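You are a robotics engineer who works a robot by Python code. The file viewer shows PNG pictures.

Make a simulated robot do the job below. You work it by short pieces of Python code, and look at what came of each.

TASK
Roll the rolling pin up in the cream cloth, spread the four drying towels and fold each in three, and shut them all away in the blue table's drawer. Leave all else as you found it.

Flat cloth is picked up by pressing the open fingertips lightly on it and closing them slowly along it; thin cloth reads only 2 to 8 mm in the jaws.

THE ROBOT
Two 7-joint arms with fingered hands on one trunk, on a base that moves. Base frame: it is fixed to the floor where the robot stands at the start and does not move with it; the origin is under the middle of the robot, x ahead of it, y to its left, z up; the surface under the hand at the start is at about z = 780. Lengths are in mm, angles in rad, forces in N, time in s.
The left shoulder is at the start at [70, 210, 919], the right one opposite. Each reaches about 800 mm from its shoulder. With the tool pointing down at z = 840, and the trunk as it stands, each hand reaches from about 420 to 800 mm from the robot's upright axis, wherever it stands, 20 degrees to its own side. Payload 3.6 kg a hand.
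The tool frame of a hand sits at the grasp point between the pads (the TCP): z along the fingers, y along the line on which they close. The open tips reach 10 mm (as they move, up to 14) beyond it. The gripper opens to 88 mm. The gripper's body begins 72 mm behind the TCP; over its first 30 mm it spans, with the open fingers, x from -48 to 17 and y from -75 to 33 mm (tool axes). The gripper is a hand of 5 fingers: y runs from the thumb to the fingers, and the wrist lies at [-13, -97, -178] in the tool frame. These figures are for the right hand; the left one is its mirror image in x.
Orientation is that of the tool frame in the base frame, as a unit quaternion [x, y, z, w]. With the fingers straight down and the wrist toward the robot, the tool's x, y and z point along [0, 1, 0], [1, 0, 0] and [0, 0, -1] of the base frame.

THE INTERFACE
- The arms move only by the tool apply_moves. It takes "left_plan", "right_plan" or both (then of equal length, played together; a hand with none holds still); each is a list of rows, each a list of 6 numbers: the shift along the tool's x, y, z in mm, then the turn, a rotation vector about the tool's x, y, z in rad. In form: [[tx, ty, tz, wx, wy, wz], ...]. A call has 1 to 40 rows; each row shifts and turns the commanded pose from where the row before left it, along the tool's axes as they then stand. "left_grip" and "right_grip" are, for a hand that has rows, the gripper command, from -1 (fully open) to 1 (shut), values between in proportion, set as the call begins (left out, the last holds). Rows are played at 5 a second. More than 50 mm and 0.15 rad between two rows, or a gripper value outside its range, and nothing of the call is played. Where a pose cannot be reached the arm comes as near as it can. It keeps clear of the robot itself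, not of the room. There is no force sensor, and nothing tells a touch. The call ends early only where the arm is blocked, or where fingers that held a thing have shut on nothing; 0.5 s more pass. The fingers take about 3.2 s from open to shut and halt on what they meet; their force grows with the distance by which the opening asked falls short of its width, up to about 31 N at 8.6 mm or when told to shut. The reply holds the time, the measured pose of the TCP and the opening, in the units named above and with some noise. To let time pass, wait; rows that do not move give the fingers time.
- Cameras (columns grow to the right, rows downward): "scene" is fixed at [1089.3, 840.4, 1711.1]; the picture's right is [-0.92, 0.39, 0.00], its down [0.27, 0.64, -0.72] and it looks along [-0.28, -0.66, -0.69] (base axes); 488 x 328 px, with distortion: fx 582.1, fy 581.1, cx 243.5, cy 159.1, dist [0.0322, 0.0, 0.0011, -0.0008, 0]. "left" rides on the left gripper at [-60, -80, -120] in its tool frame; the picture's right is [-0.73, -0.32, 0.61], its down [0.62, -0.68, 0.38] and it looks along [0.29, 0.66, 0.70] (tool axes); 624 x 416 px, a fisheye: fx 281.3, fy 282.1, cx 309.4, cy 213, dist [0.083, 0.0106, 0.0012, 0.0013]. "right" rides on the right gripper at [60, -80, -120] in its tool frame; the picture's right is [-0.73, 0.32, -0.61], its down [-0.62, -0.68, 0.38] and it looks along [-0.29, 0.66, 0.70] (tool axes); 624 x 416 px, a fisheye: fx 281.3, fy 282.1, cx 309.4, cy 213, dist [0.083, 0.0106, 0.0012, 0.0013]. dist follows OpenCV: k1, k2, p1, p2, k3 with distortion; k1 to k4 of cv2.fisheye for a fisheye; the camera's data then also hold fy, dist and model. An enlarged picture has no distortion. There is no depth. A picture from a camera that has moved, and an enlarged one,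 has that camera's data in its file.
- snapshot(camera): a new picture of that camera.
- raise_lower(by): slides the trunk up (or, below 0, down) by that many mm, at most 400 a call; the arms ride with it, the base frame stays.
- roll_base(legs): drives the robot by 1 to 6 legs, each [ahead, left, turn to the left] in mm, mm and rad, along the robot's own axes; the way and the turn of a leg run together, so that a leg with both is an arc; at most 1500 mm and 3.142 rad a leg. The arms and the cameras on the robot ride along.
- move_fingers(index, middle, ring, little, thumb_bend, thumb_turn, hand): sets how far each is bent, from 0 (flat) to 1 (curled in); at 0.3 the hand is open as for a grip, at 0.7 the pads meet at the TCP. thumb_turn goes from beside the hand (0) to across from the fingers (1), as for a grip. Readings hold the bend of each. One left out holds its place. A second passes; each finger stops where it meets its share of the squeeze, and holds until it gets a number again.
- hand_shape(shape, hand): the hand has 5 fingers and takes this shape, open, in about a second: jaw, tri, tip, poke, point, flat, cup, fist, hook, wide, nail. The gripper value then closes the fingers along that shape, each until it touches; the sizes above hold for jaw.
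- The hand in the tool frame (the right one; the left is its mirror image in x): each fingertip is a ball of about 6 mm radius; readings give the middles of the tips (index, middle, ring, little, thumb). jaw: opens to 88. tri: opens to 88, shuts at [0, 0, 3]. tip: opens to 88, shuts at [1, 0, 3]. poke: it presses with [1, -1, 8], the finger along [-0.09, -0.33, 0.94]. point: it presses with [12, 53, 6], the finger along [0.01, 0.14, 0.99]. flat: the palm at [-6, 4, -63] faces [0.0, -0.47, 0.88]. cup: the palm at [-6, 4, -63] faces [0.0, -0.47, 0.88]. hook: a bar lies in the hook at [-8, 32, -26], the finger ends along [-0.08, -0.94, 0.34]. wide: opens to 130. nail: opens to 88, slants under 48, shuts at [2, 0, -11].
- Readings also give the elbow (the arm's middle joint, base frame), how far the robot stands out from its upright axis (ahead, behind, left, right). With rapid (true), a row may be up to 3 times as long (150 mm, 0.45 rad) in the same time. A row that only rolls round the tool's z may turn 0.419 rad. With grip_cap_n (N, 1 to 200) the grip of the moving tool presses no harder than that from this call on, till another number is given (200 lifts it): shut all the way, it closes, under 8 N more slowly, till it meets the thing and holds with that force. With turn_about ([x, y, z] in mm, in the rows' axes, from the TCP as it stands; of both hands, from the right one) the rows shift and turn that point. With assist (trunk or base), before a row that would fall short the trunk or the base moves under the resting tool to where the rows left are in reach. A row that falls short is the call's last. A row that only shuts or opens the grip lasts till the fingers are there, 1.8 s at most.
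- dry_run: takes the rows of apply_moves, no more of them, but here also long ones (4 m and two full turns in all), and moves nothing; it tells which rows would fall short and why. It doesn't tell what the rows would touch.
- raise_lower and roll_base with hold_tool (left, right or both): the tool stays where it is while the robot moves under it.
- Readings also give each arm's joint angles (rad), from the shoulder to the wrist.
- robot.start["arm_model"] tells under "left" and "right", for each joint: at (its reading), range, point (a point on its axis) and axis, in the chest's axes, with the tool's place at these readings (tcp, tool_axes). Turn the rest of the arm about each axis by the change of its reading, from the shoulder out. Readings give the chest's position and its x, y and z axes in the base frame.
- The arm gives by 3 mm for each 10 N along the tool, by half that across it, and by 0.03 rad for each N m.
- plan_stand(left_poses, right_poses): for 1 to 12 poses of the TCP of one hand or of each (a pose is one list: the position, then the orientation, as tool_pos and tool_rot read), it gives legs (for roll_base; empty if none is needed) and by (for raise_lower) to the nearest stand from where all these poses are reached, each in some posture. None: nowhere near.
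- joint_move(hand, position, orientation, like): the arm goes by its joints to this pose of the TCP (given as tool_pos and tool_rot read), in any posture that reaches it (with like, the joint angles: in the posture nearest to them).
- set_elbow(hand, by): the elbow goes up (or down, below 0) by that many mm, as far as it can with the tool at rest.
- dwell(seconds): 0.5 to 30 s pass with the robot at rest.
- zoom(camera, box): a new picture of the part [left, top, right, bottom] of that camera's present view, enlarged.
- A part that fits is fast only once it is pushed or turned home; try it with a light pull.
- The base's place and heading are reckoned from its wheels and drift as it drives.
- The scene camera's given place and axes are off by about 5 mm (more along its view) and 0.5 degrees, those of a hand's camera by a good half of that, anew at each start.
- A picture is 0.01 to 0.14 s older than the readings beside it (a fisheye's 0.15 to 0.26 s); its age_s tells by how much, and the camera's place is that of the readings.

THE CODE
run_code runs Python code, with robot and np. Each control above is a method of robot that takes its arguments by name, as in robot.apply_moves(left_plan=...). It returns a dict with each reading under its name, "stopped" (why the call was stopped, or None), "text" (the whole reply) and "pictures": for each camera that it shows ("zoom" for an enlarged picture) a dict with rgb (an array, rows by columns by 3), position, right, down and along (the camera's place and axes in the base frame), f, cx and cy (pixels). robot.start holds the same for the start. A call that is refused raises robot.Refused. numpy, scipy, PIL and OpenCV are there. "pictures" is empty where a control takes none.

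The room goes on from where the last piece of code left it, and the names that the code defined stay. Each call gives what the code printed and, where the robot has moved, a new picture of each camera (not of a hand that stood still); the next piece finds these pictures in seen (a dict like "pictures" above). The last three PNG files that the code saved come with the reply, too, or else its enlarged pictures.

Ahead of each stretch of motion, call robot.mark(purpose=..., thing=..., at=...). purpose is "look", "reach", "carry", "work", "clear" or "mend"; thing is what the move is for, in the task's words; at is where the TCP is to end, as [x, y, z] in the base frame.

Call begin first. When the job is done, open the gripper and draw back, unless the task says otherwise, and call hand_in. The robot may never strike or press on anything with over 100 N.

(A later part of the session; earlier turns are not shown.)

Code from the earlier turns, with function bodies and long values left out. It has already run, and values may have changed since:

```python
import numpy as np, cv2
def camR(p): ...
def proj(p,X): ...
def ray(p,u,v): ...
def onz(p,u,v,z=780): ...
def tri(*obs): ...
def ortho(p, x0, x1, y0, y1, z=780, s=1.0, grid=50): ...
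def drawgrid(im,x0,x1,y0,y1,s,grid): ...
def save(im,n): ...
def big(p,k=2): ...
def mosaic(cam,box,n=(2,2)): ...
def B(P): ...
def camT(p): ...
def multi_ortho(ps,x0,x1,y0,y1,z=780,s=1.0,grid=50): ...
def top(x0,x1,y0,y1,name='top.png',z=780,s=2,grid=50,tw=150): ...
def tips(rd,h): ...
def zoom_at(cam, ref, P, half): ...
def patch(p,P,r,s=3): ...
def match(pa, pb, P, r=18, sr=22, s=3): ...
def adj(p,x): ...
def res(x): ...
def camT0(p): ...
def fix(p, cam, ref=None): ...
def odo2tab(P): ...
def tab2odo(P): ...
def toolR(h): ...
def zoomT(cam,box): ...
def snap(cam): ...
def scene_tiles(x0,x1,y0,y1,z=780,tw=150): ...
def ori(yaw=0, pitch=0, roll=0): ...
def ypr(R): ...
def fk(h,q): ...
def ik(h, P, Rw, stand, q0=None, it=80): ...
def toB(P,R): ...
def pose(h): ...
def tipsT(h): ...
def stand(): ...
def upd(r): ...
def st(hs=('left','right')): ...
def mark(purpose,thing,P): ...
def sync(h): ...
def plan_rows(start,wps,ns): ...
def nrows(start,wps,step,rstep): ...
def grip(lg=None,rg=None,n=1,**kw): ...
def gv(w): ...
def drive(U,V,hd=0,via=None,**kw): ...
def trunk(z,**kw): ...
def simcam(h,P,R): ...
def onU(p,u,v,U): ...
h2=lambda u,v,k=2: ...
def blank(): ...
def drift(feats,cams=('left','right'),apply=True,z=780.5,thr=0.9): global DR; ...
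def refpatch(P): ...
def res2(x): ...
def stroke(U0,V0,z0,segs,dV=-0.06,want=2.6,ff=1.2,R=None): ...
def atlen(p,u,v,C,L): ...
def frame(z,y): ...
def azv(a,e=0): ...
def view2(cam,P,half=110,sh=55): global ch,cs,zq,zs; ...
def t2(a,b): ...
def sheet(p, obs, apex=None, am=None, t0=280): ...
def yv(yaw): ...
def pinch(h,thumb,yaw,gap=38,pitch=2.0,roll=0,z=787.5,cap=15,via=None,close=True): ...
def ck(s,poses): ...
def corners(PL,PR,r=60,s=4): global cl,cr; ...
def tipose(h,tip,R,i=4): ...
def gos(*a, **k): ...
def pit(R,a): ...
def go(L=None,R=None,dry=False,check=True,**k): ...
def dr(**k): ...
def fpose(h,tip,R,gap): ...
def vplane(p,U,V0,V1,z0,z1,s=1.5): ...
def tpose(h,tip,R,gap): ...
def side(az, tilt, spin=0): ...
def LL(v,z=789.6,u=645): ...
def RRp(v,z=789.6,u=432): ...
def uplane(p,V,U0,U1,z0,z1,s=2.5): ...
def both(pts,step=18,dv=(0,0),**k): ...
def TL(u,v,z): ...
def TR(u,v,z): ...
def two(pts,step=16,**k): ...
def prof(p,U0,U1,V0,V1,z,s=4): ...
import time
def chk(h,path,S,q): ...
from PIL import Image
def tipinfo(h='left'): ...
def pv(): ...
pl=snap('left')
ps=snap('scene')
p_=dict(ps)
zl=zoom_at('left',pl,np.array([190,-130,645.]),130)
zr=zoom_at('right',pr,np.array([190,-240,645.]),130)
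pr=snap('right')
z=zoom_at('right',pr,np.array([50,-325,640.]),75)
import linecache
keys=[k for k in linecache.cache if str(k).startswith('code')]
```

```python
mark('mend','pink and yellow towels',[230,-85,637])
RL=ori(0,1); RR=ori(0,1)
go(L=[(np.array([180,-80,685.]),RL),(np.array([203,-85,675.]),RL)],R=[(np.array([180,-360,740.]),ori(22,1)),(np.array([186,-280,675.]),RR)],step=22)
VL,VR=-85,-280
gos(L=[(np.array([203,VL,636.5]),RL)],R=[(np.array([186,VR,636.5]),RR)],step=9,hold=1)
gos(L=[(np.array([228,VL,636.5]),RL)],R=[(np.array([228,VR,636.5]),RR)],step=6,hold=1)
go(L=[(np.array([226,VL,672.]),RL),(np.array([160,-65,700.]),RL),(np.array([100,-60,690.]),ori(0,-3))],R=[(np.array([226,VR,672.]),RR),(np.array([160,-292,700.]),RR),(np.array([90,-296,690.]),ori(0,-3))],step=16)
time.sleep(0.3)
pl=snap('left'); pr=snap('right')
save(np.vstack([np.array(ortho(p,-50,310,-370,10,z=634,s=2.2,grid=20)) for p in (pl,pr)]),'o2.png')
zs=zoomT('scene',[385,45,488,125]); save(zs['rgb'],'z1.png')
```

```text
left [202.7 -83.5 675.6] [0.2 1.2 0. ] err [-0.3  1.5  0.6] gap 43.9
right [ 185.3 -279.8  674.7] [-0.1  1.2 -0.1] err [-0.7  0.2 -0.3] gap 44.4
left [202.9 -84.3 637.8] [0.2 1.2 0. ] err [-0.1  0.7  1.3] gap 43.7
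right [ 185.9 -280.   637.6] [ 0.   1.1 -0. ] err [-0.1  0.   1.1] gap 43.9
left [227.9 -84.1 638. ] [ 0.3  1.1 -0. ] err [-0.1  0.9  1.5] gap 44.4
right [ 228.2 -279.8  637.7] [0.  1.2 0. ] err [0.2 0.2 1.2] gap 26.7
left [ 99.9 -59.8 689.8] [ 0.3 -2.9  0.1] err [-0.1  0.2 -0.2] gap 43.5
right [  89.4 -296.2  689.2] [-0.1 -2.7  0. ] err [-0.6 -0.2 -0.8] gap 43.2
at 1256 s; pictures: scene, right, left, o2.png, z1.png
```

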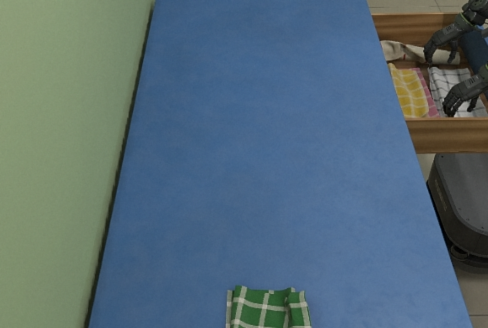

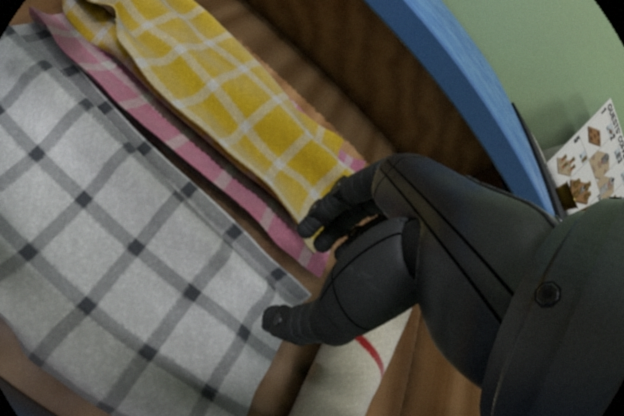

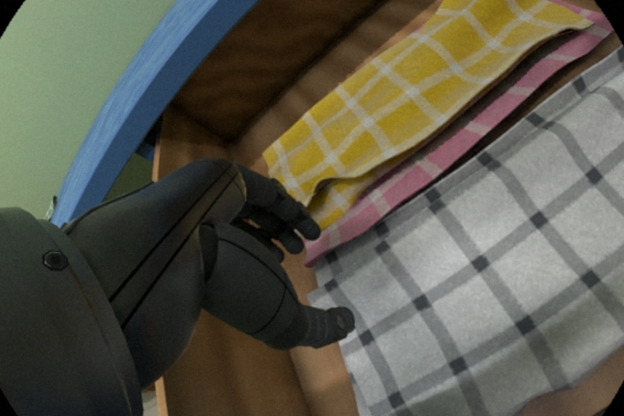

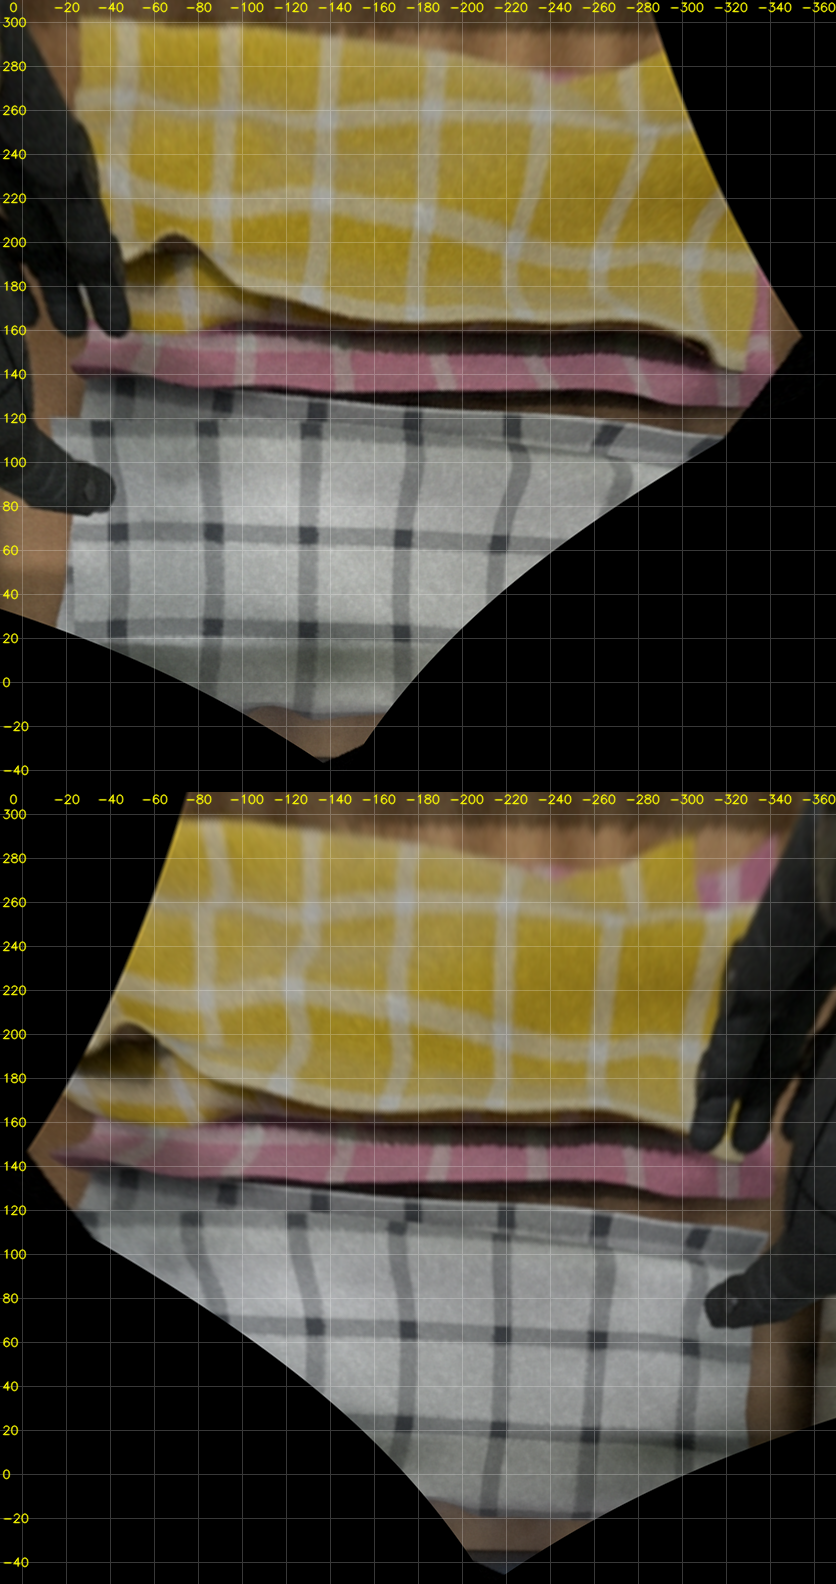

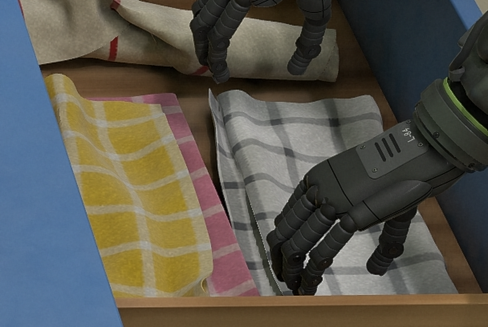

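```python
st()
pl=snap('left'); pr=snap('right')
zl=zoom_at('left',pl,np.array([165,-90,640.]),110); zr=zoom_at('right',pr,np.array([150,-280,640.]),110)
save(np.hstack([zl['rgb'],zr['rgb']]),'h.png')
save(np.vstack([np.array(ortho(p,90,230,-360,0,z=646,s=3.2,grid=20)) for p in (pl,pr)]),'o2.png')
```

```text
left [ 99.9 -59.8 689.8] [ 0.3 -2.9  0.1] gap 43.5 q [ 0.68  0.7  -1.9   1.92 -0.14 -1.22  1.87]
right [  89.4 -296.2  689.2] [-0.1 -2.7  0. ] gap 43.2 q [ 0.52  0.7  -1.74  1.92 -0.19 -1.25  1.77]
stand [-214.7 -185.8    0.6 1224.8] t 1255.9
at 1256 s; pictures: h.png, o2.png
```

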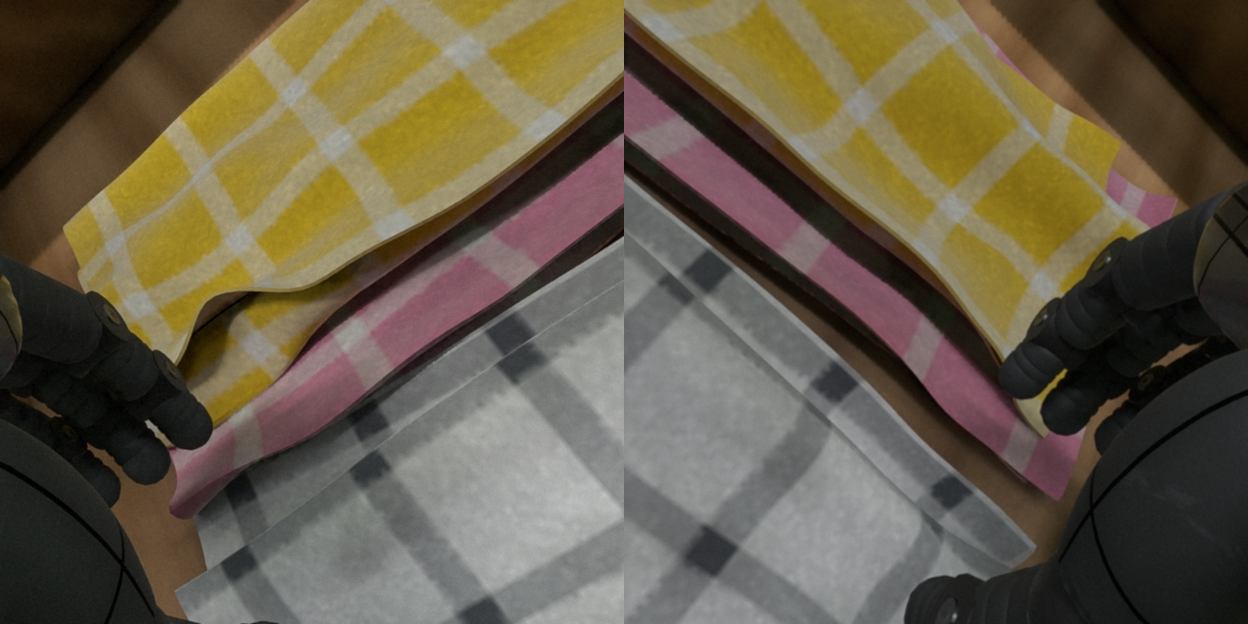

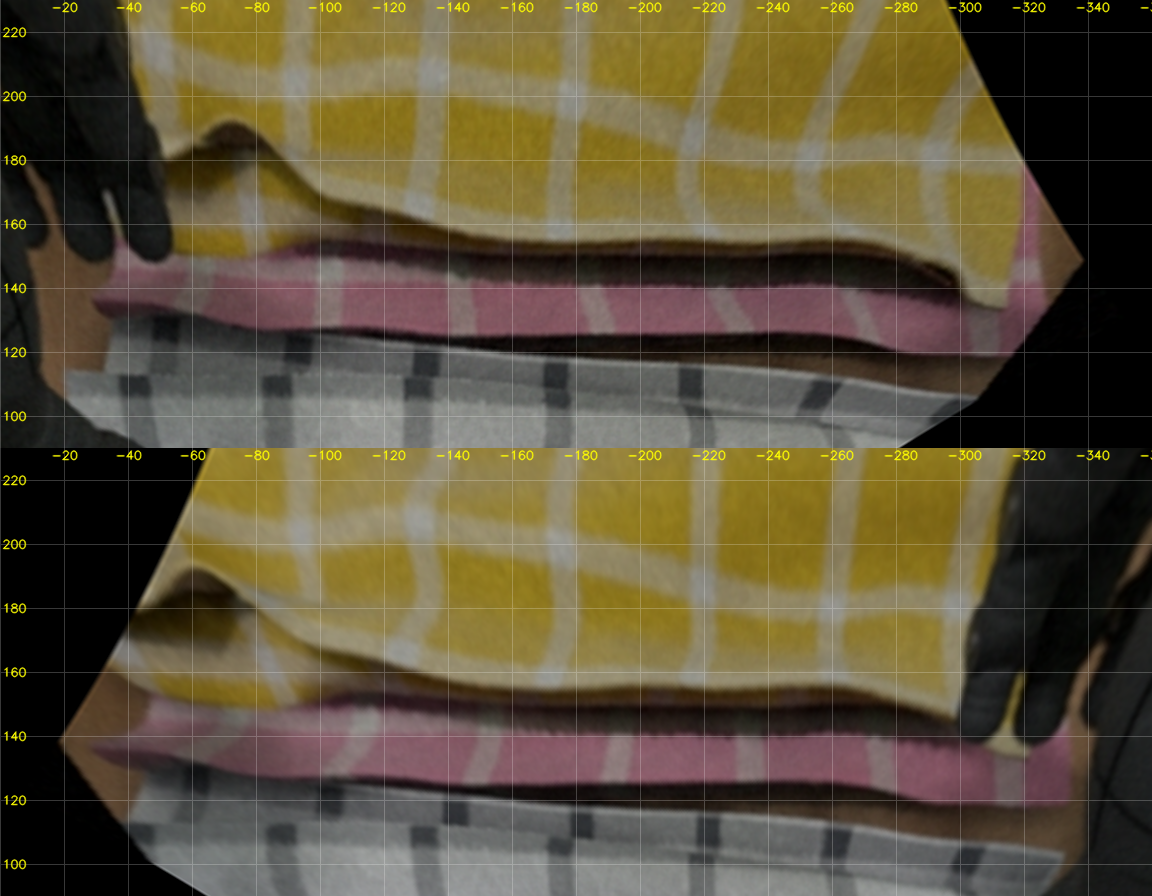

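```python
RL=ori(6,-2); RR=ori(0,-2)
PL=np.array([170.5,-94,637.3]); PR=np.array([162,-274,637.3])
mark('mend','yellow towel',PL)
go(L=[(np.array([140,-80,685.]),ori(3,-2)),(PL+[0,0,32],RL)],R=[(np.array([130,-284,685.]),RR),(PR+[0,0,32],RR)],step=14,lg=gv(43),rg=gv(33))
gos(L=[(PL,RL)],R=[(PR,RR)],step=8,hold=1,grip_cap_n=15)
print(np.round(tipsT('left')[[0,1,4]],1),np.round(tipsT('right')[[0,1,4]],1))
a=zoomT('left',[250,200,430,370])['rgb']; b=zoomT('right',[194,200,374,370])['rgb']; save(np.hstack([a,b]),'pv0.png')
gos(L=[(PL+[14,1.5,0.3],RL)],R=[(PR+[9,0,0.3],RR)],lg=gv(14),rg=gv(14),step=2.7,hold=2)
print(np.round(tipsT('left')[[0,1,4]],1),np.round(tipsT('right')[[0,1,4]],1))
pv()
```

```text
left [170.4 -93.4 669.2] [ 6.3 -2.2  0.1] err [-0.1  0.6 -0.1] gap 43.0
right [ 161.7 -274.9  668.8] [-0.1 -2.  -0.1] err [-0.3 -0.9 -0.5] gap 32.2
left [170.7 -93.7 638.1] [ 6.3 -1.9 -0. ] err [0.2 0.3 0.8] gap 43.2
right [ 162.1 -274.6  638. ] [ 0.  -1.8 -0. ] err [ 0.1 -0.6  0.7] gap 32.0
[[198.5 -95.2 633.9]
 [195.8 -81.8 633.5]
 [142.6 -97.  636.7]] [[ 184.2 -269.9  634.4]
 [ 184.3 -283.4  633.9]
 [ 139.2 -274.6  635.6]]
left [184.1 -92.2 637.6] [ 6.3 -2.1  0.1] err [-0.4  0.3  0. ] gap 9.2
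right [ 170.4 -274.9  637.4] [-0.1 -1.9  0. ] err [-0.6 -0.9 -0.2] gap 7.6
[[193.3 -96.4 634.8]
 [191.7 -81.9 634.8]
 [173.  -93.8 635.6]] [[ 178.1 -269.9  634.1]
 [ 180.7 -284.2  633.9]
 [ 161.4 -274.   635.8]]
at 1262 s; pictures: scene, right, left, pv0.png, pv.png
```

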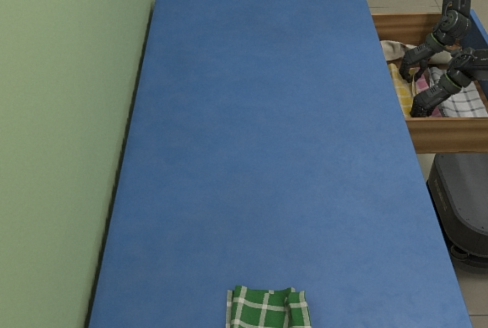

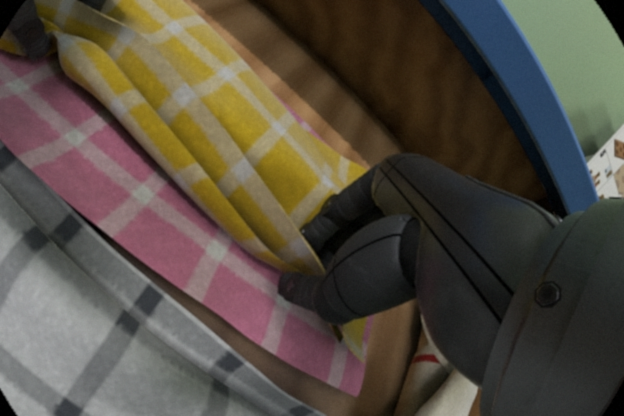

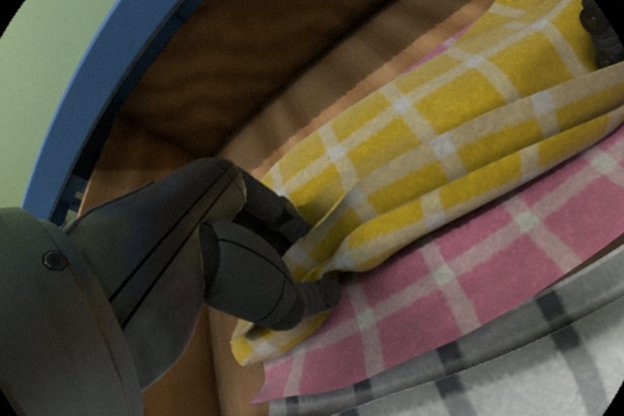

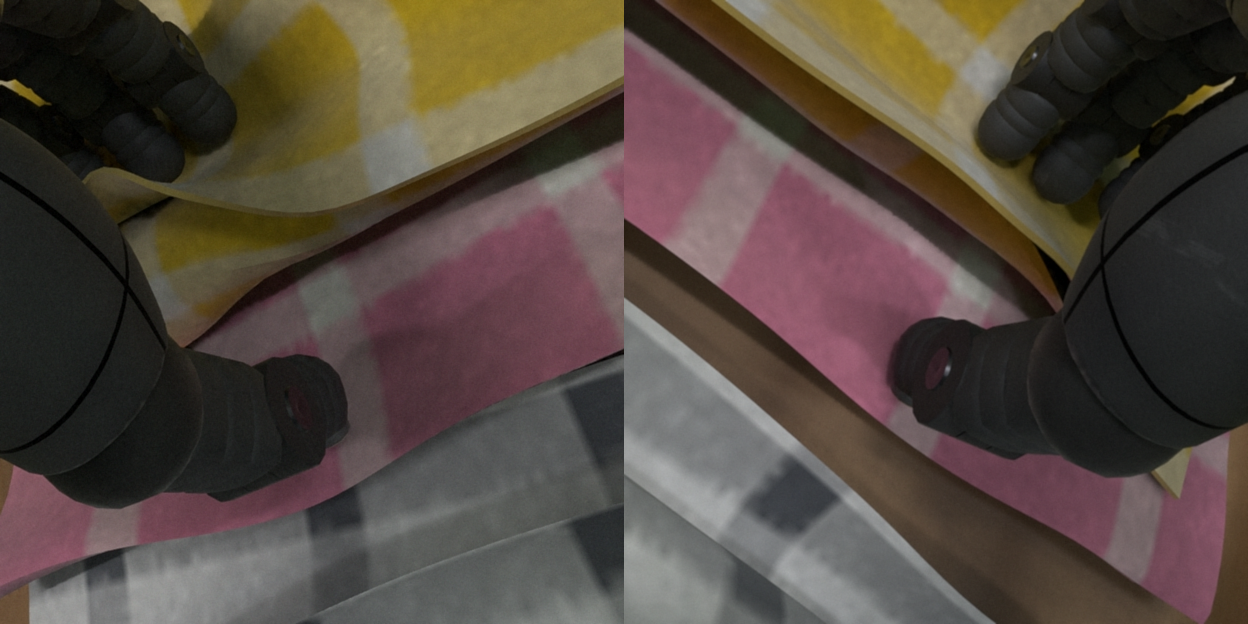

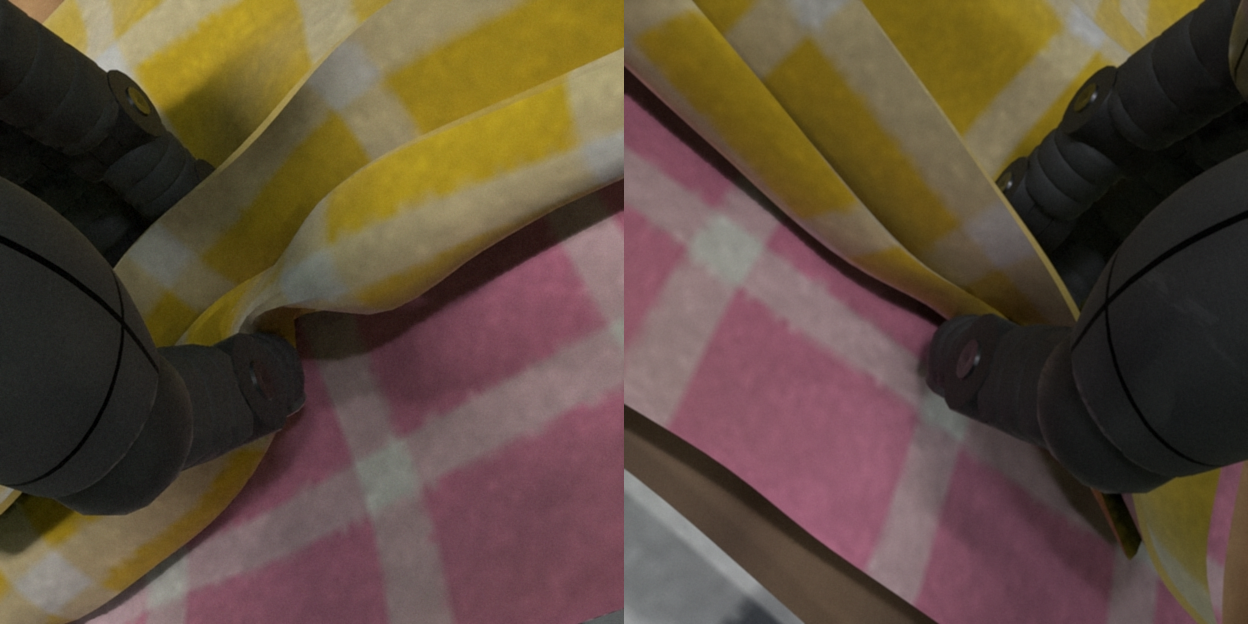

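```python
grip(lg=1,rg=1,n=3,grip_cap_n=13)
VL,VR=-92,-277
RL=ori(3,5); RR=ori(0,5)
mark('mend','yellow towel',[205,-92,850])
two([(186,672,176,672)],step=8)
pv()
two([(196,740,192,740),(208,850,208,850)],step=14)
time.sleep(0.8)
zs=zoomT('scene',[385,10,470,115]); save(zs['rgb'],'z1.png')
save(np.array(uplane(zs,-30,130,290,660,880,3)),'u.png')
```

```text
gaps 5.1 3.9
left [186.2 -91.4 671.6] [ 3.3  5.  -0.1] err [ 0.2  0.6 -0.4] gap 5.1
right [ 175.9 -277.5  671.6] [ 0.1  5.1 -0.2] err [-0.1 -0.5 -0.4] gap 3.9
left [207.4 -90.8 850. ] [ 3.4  5.  -0. ] err [-0.6  1.2 -0. ] gap 4.4
right [ 207.3 -278.2  849.3] [ 0.1  5.2 -0.2] err [-0.7 -1.2 -0.7] gap 3.9
at 1270 s; pictures: scene, right, left, pv.png, z1.png, u.png
```

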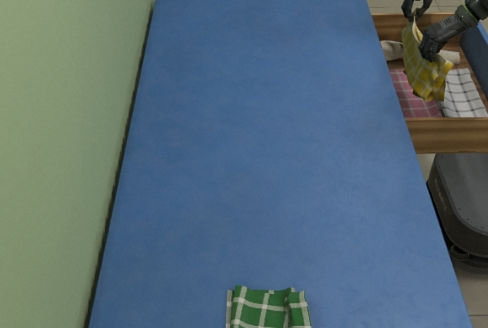

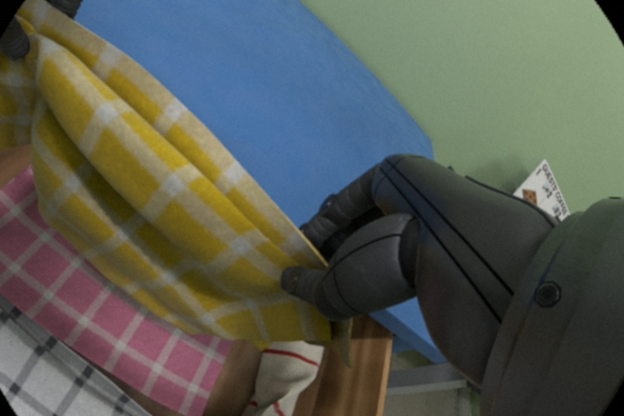

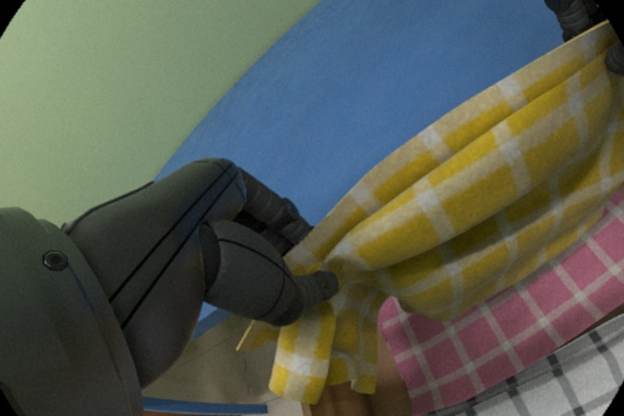

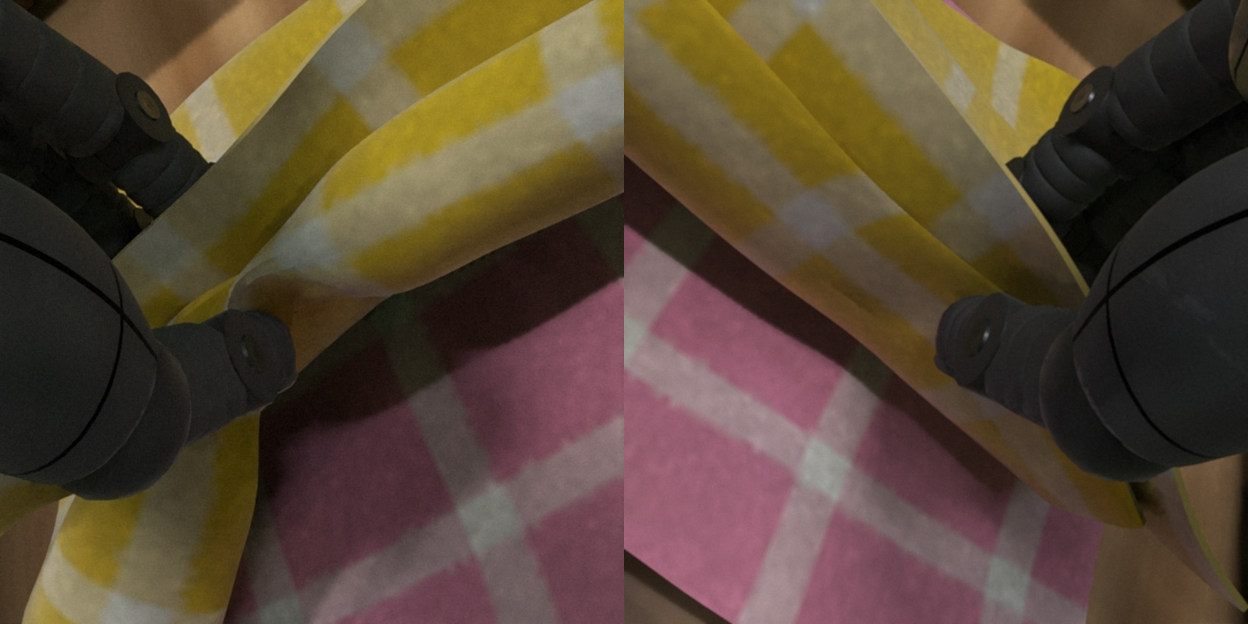

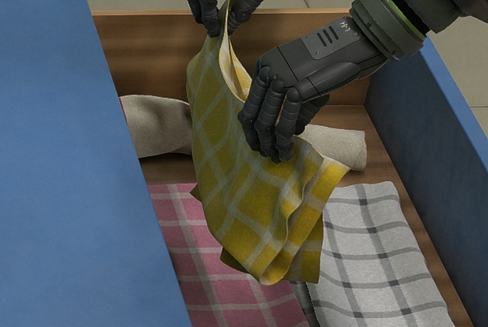

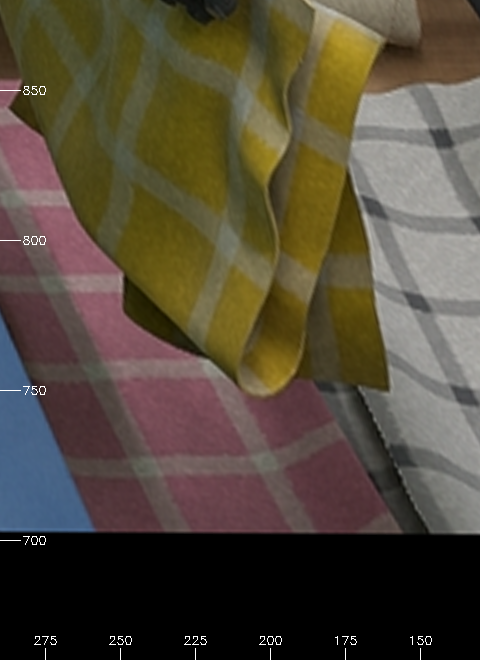

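```python
pl=snap('left'); pr=snap('right')
zl=zoom_at('left',pl,np.array([200,-150,740.]),140); zr=zoom_at('right',pr,np.array([200,-200,740.]),140)
save(np.hstack([zl['rgb'],zr['rgb']]),'h.png')
zl2=zoom_at('left',pl,np.array([180,-50,780.]),90); save(zl2['rgb'],'z2.png')
save(np.vstack([np.array(ortho(p,110,290,-370,10,z=710,s=3,grid=20)) for p in (pl,pr)]),'o2.png')
print(np.round(pl['position']),np.round(pr['position']))
```

```text
[ 124. -155.  962.] [ 121. -219.  960.]
at 1271 s; pictures: h.png, z2.png, o2.png
```

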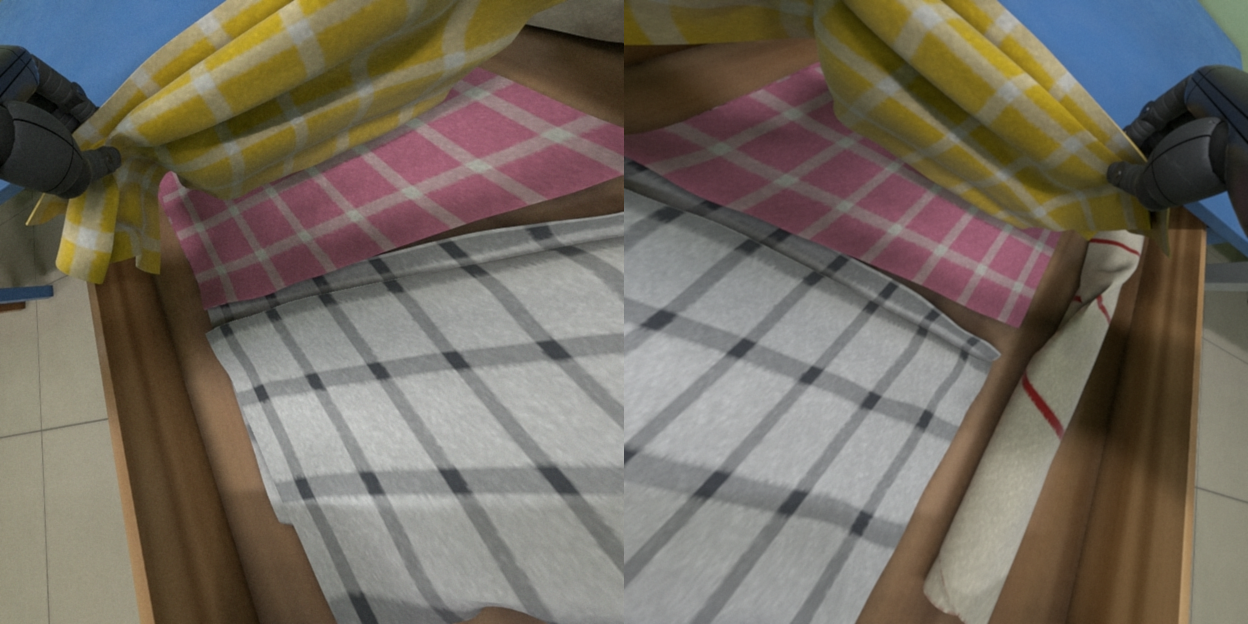

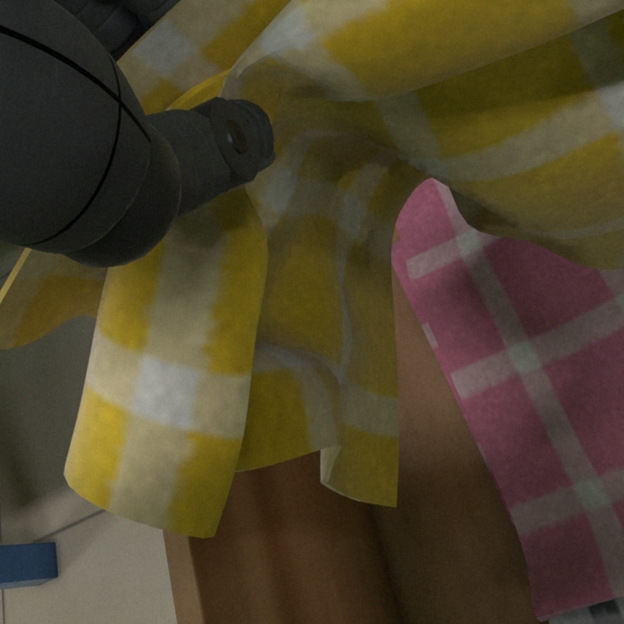

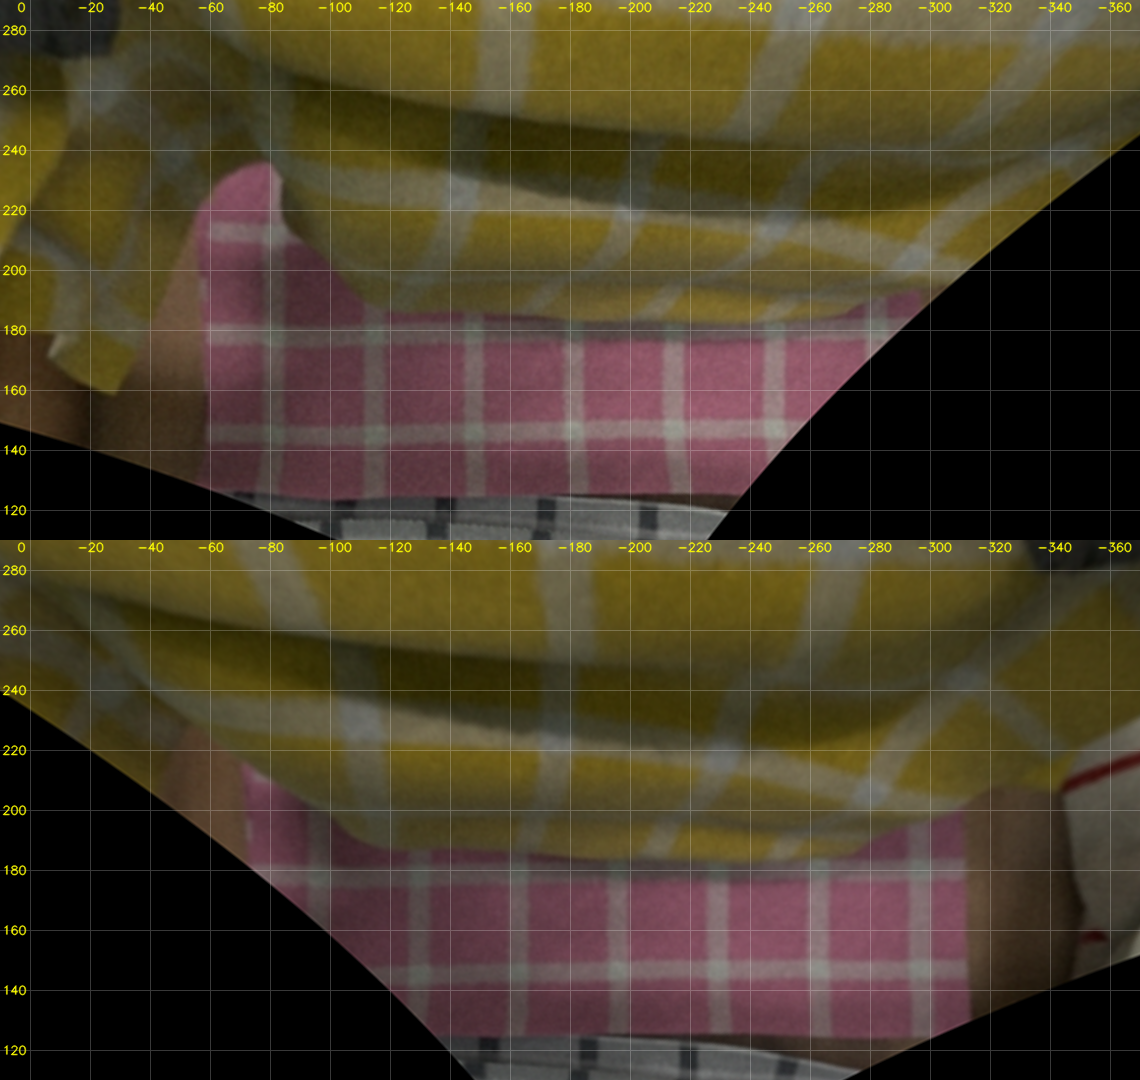

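```python
RL=ori(-22,22); RR=ori(8,22)
VL,VR=-78,-276
two([(255,815,255,820)],step=10)
time.sleep(0.8)
pl=snap('left'); pr=snap('right')
zs=zoomT('scene',[370,20,455,120]); save(zs['rgb'],'z1.png')
save(np.vstack([np.array(ortho(p,160,340,-370,10,z=690,s=3,grid=20)) for p in (pl,pr)]),'o2.png')
print(np.round(pl['position']),np.round(pr['position']))
```

```text
left [253.8 -78.4 814.4] [-21.9  22.1   0.1] err [-1.2 -0.4 -0.6] gap 3.5
right [ 253.8 -275.   820. ] [ 8.1 22.2 -0.2] err [-1.2  1.  -0. ] gap 3.0
[124. -90. 896.] [ 132. -233.  900.]
at 1274 s; pictures: scene, right, left, z1.png, o2.png
```

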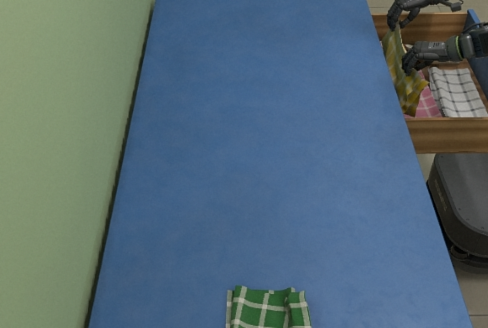

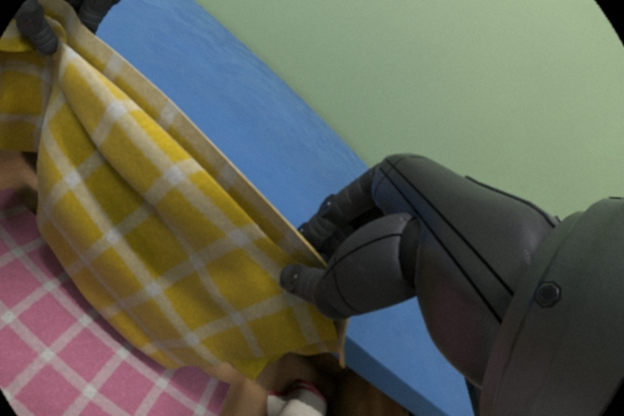

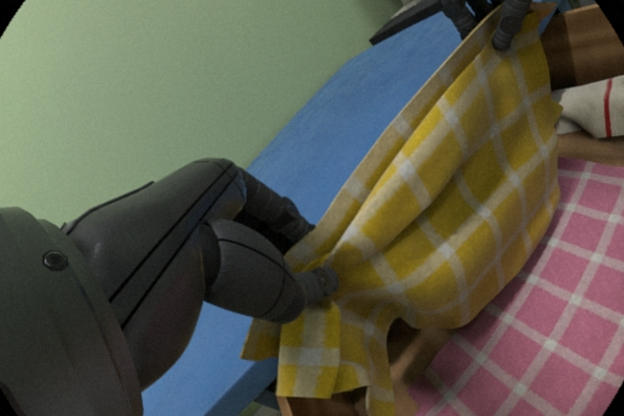

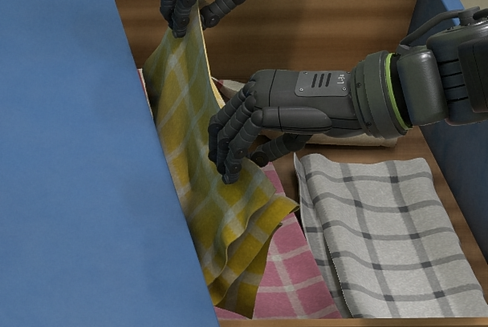

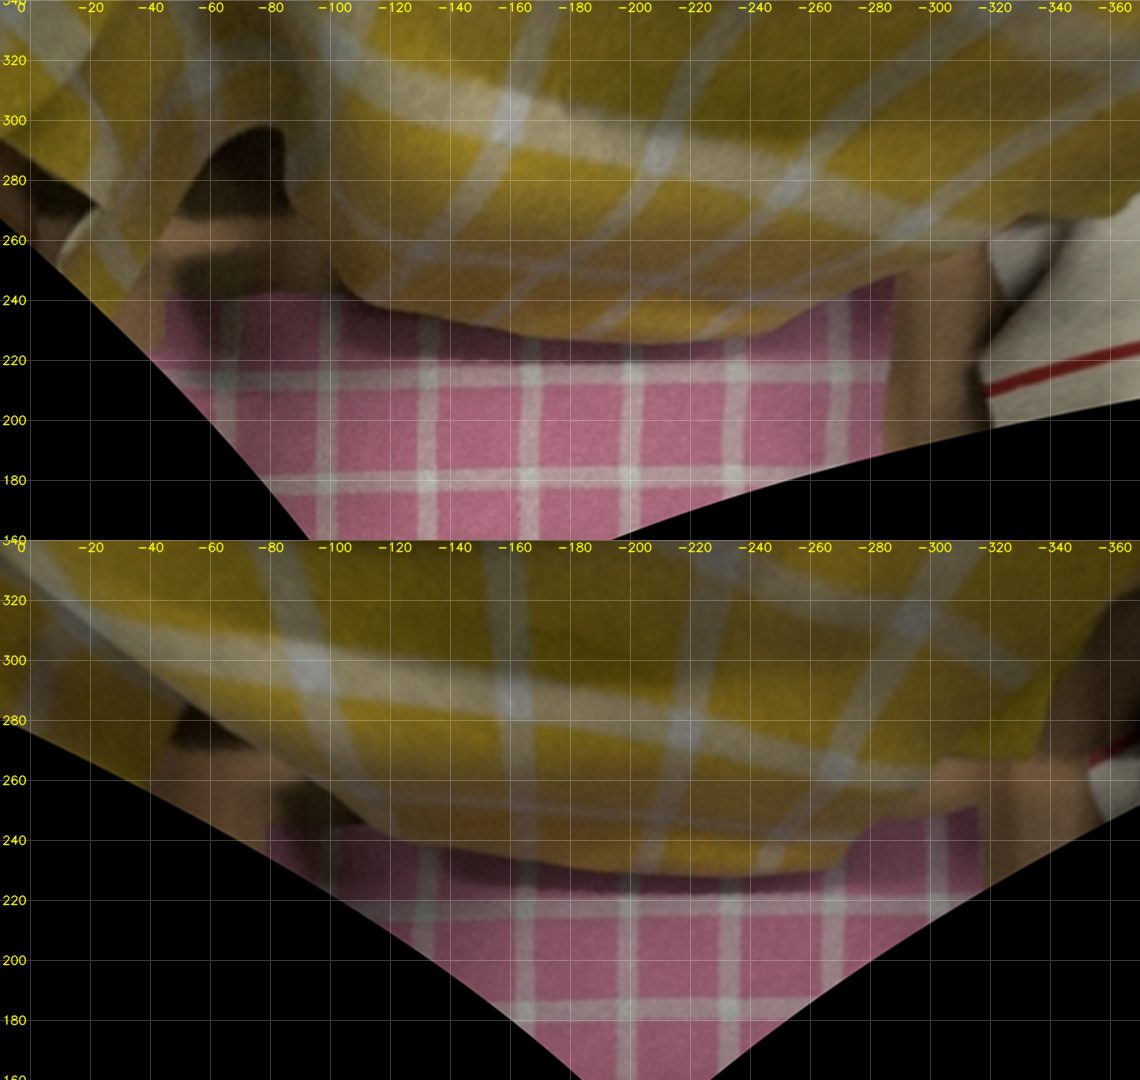

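```python
mark('mend','yellow towel',[152,-78,645])
RL=ori(-22,24); RR=ori(8,24)
two([(267,775,268,800),(257,745,238,773)],step=9)
RL=ori(-20,20); RR=ori(6,20)
two([(230,712,205,738)],step=9)
time.sleep(0.3)
zs=zoomT('scene',[375,40,455,125]); save(zs['rgb'],'z1.png')
RL=ori(-14,14); RR=ori(2,14)
two([(190,675,162,692)],step=9)
RL=ori(-10,9); RR=ori(0,9)
two([(152,646,122,657)],step=9)
time.sleep(0.3)
pl=snap('left'); pr=snap('right')
save(np.vstack([np.array(ortho(p,60,310,-370,10,z=640,s=2.6,grid=20)) for p in (pl,pr)]),'o2.png')
zs=zoomT('scene',[380,45,465,125]); save(zs['rgb'],'z2.png')
```

```text
left [256.1 -78.9 745.5] [-22.1  24.   -0.1] err [-0.9 -0.9  0.5] gap 3.5
right [ 237.9 -275.4  772.1] [ 8.3 24.3 -0.2] err [-0.1  0.6 -0.9] gap 3.0
left [229.  -78.9 712.4] [-20.1  20.2  -0.1] err [-1.  -0.9  0.4] gap 3.5
right [ 204.6 -274.8  737.4] [ 6.1 20.1 -0. ] err [-0.4  1.2 -0.6] gap 3.0
left [189.2 -78.8 675.4] [-14.   14.   -0.4] err [-0.8 -0.8  0.4] gap 3.5
right [ 162.3 -275.3  691.7] [ 2.1 14.2  0. ] err [ 0.3  0.7 -0.3] gap 3.0
left [151.9 -79.3 647. ] [-10.2   9.3  -0.1] err [-0.1 -1.3  1. ] gap 3.5
right [ 122.3 -275.1  656.6] [ 0.   9.1 -0.1] err [ 0.3  0.9 -0.4] gap 3.0
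at 1282 s; pictures: scene, right, left, z1.png, o2.png, z2.png
```

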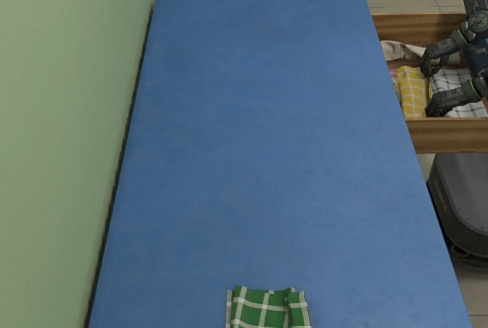

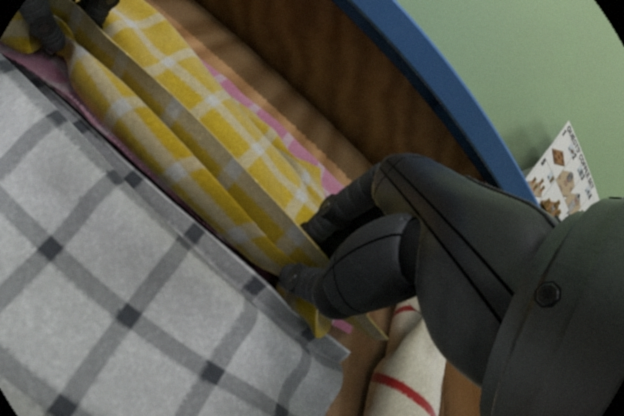

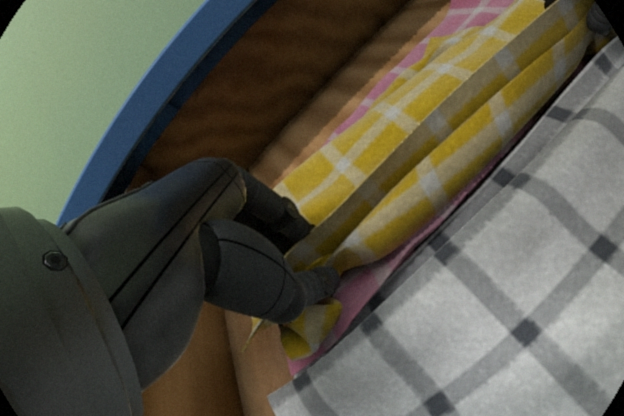

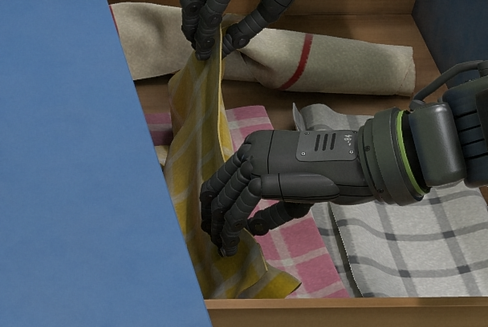

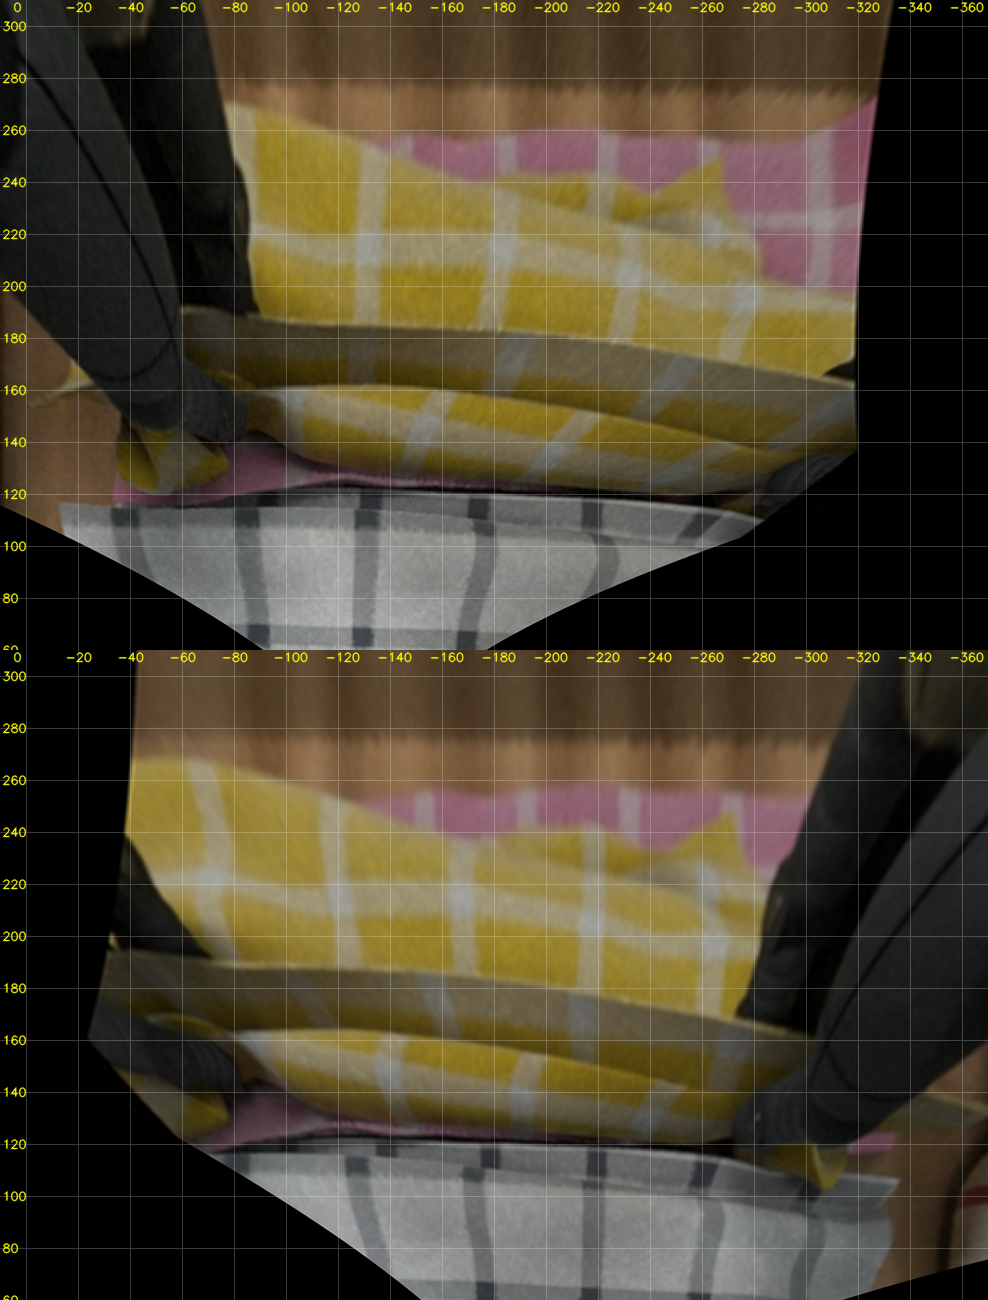

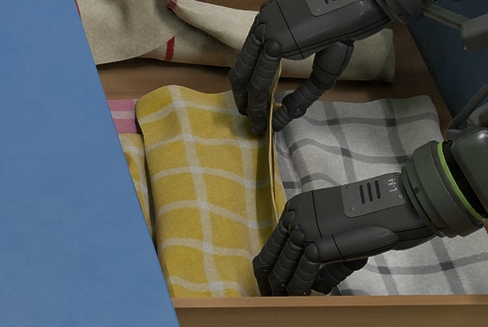

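```python
mark('clear','yellow towel',[145,-78,700])
two([(146,655,118,665)],ns=[5],lg=gv(42),rg=gv(40),hold=2)
two([(138,672,112,682),(148,705,130,710)],step=10)
time.sleep(0.5)
pl=snap('left'); pr=snap('right')
save(np.vstack([np.array(ortho(p,40,300,-370,10,z=644,s=2.6,grid=20)) for p in (pl,pr)]),'o2.png')
zs=zoomT('scene',[380,45,475,125]); save(zs['rgb'],'z2.png')
```

```text
left [145.5 -77.4 655.6] [-9.9  9.2 -0. ] err [-0.5  0.6  0.6] gap 41.2
right [ 117.8 -277.3  664.2] [ 0.   9.  -0.3] err [-0.2 -1.3 -0.8] gap 39.8
left [147.5 -77.1 705.5] [-9.9  9.2  0.1] err [-0.5  0.9  0.5] gap 41.2
right [ 130.1 -277.4  709.2] [-0.1  8.9 -0.4] err [ 0.1 -1.4 -0.8] gap 39.8
at 1286 s; pictures: scene, right, left, o2.png, z2.png
```

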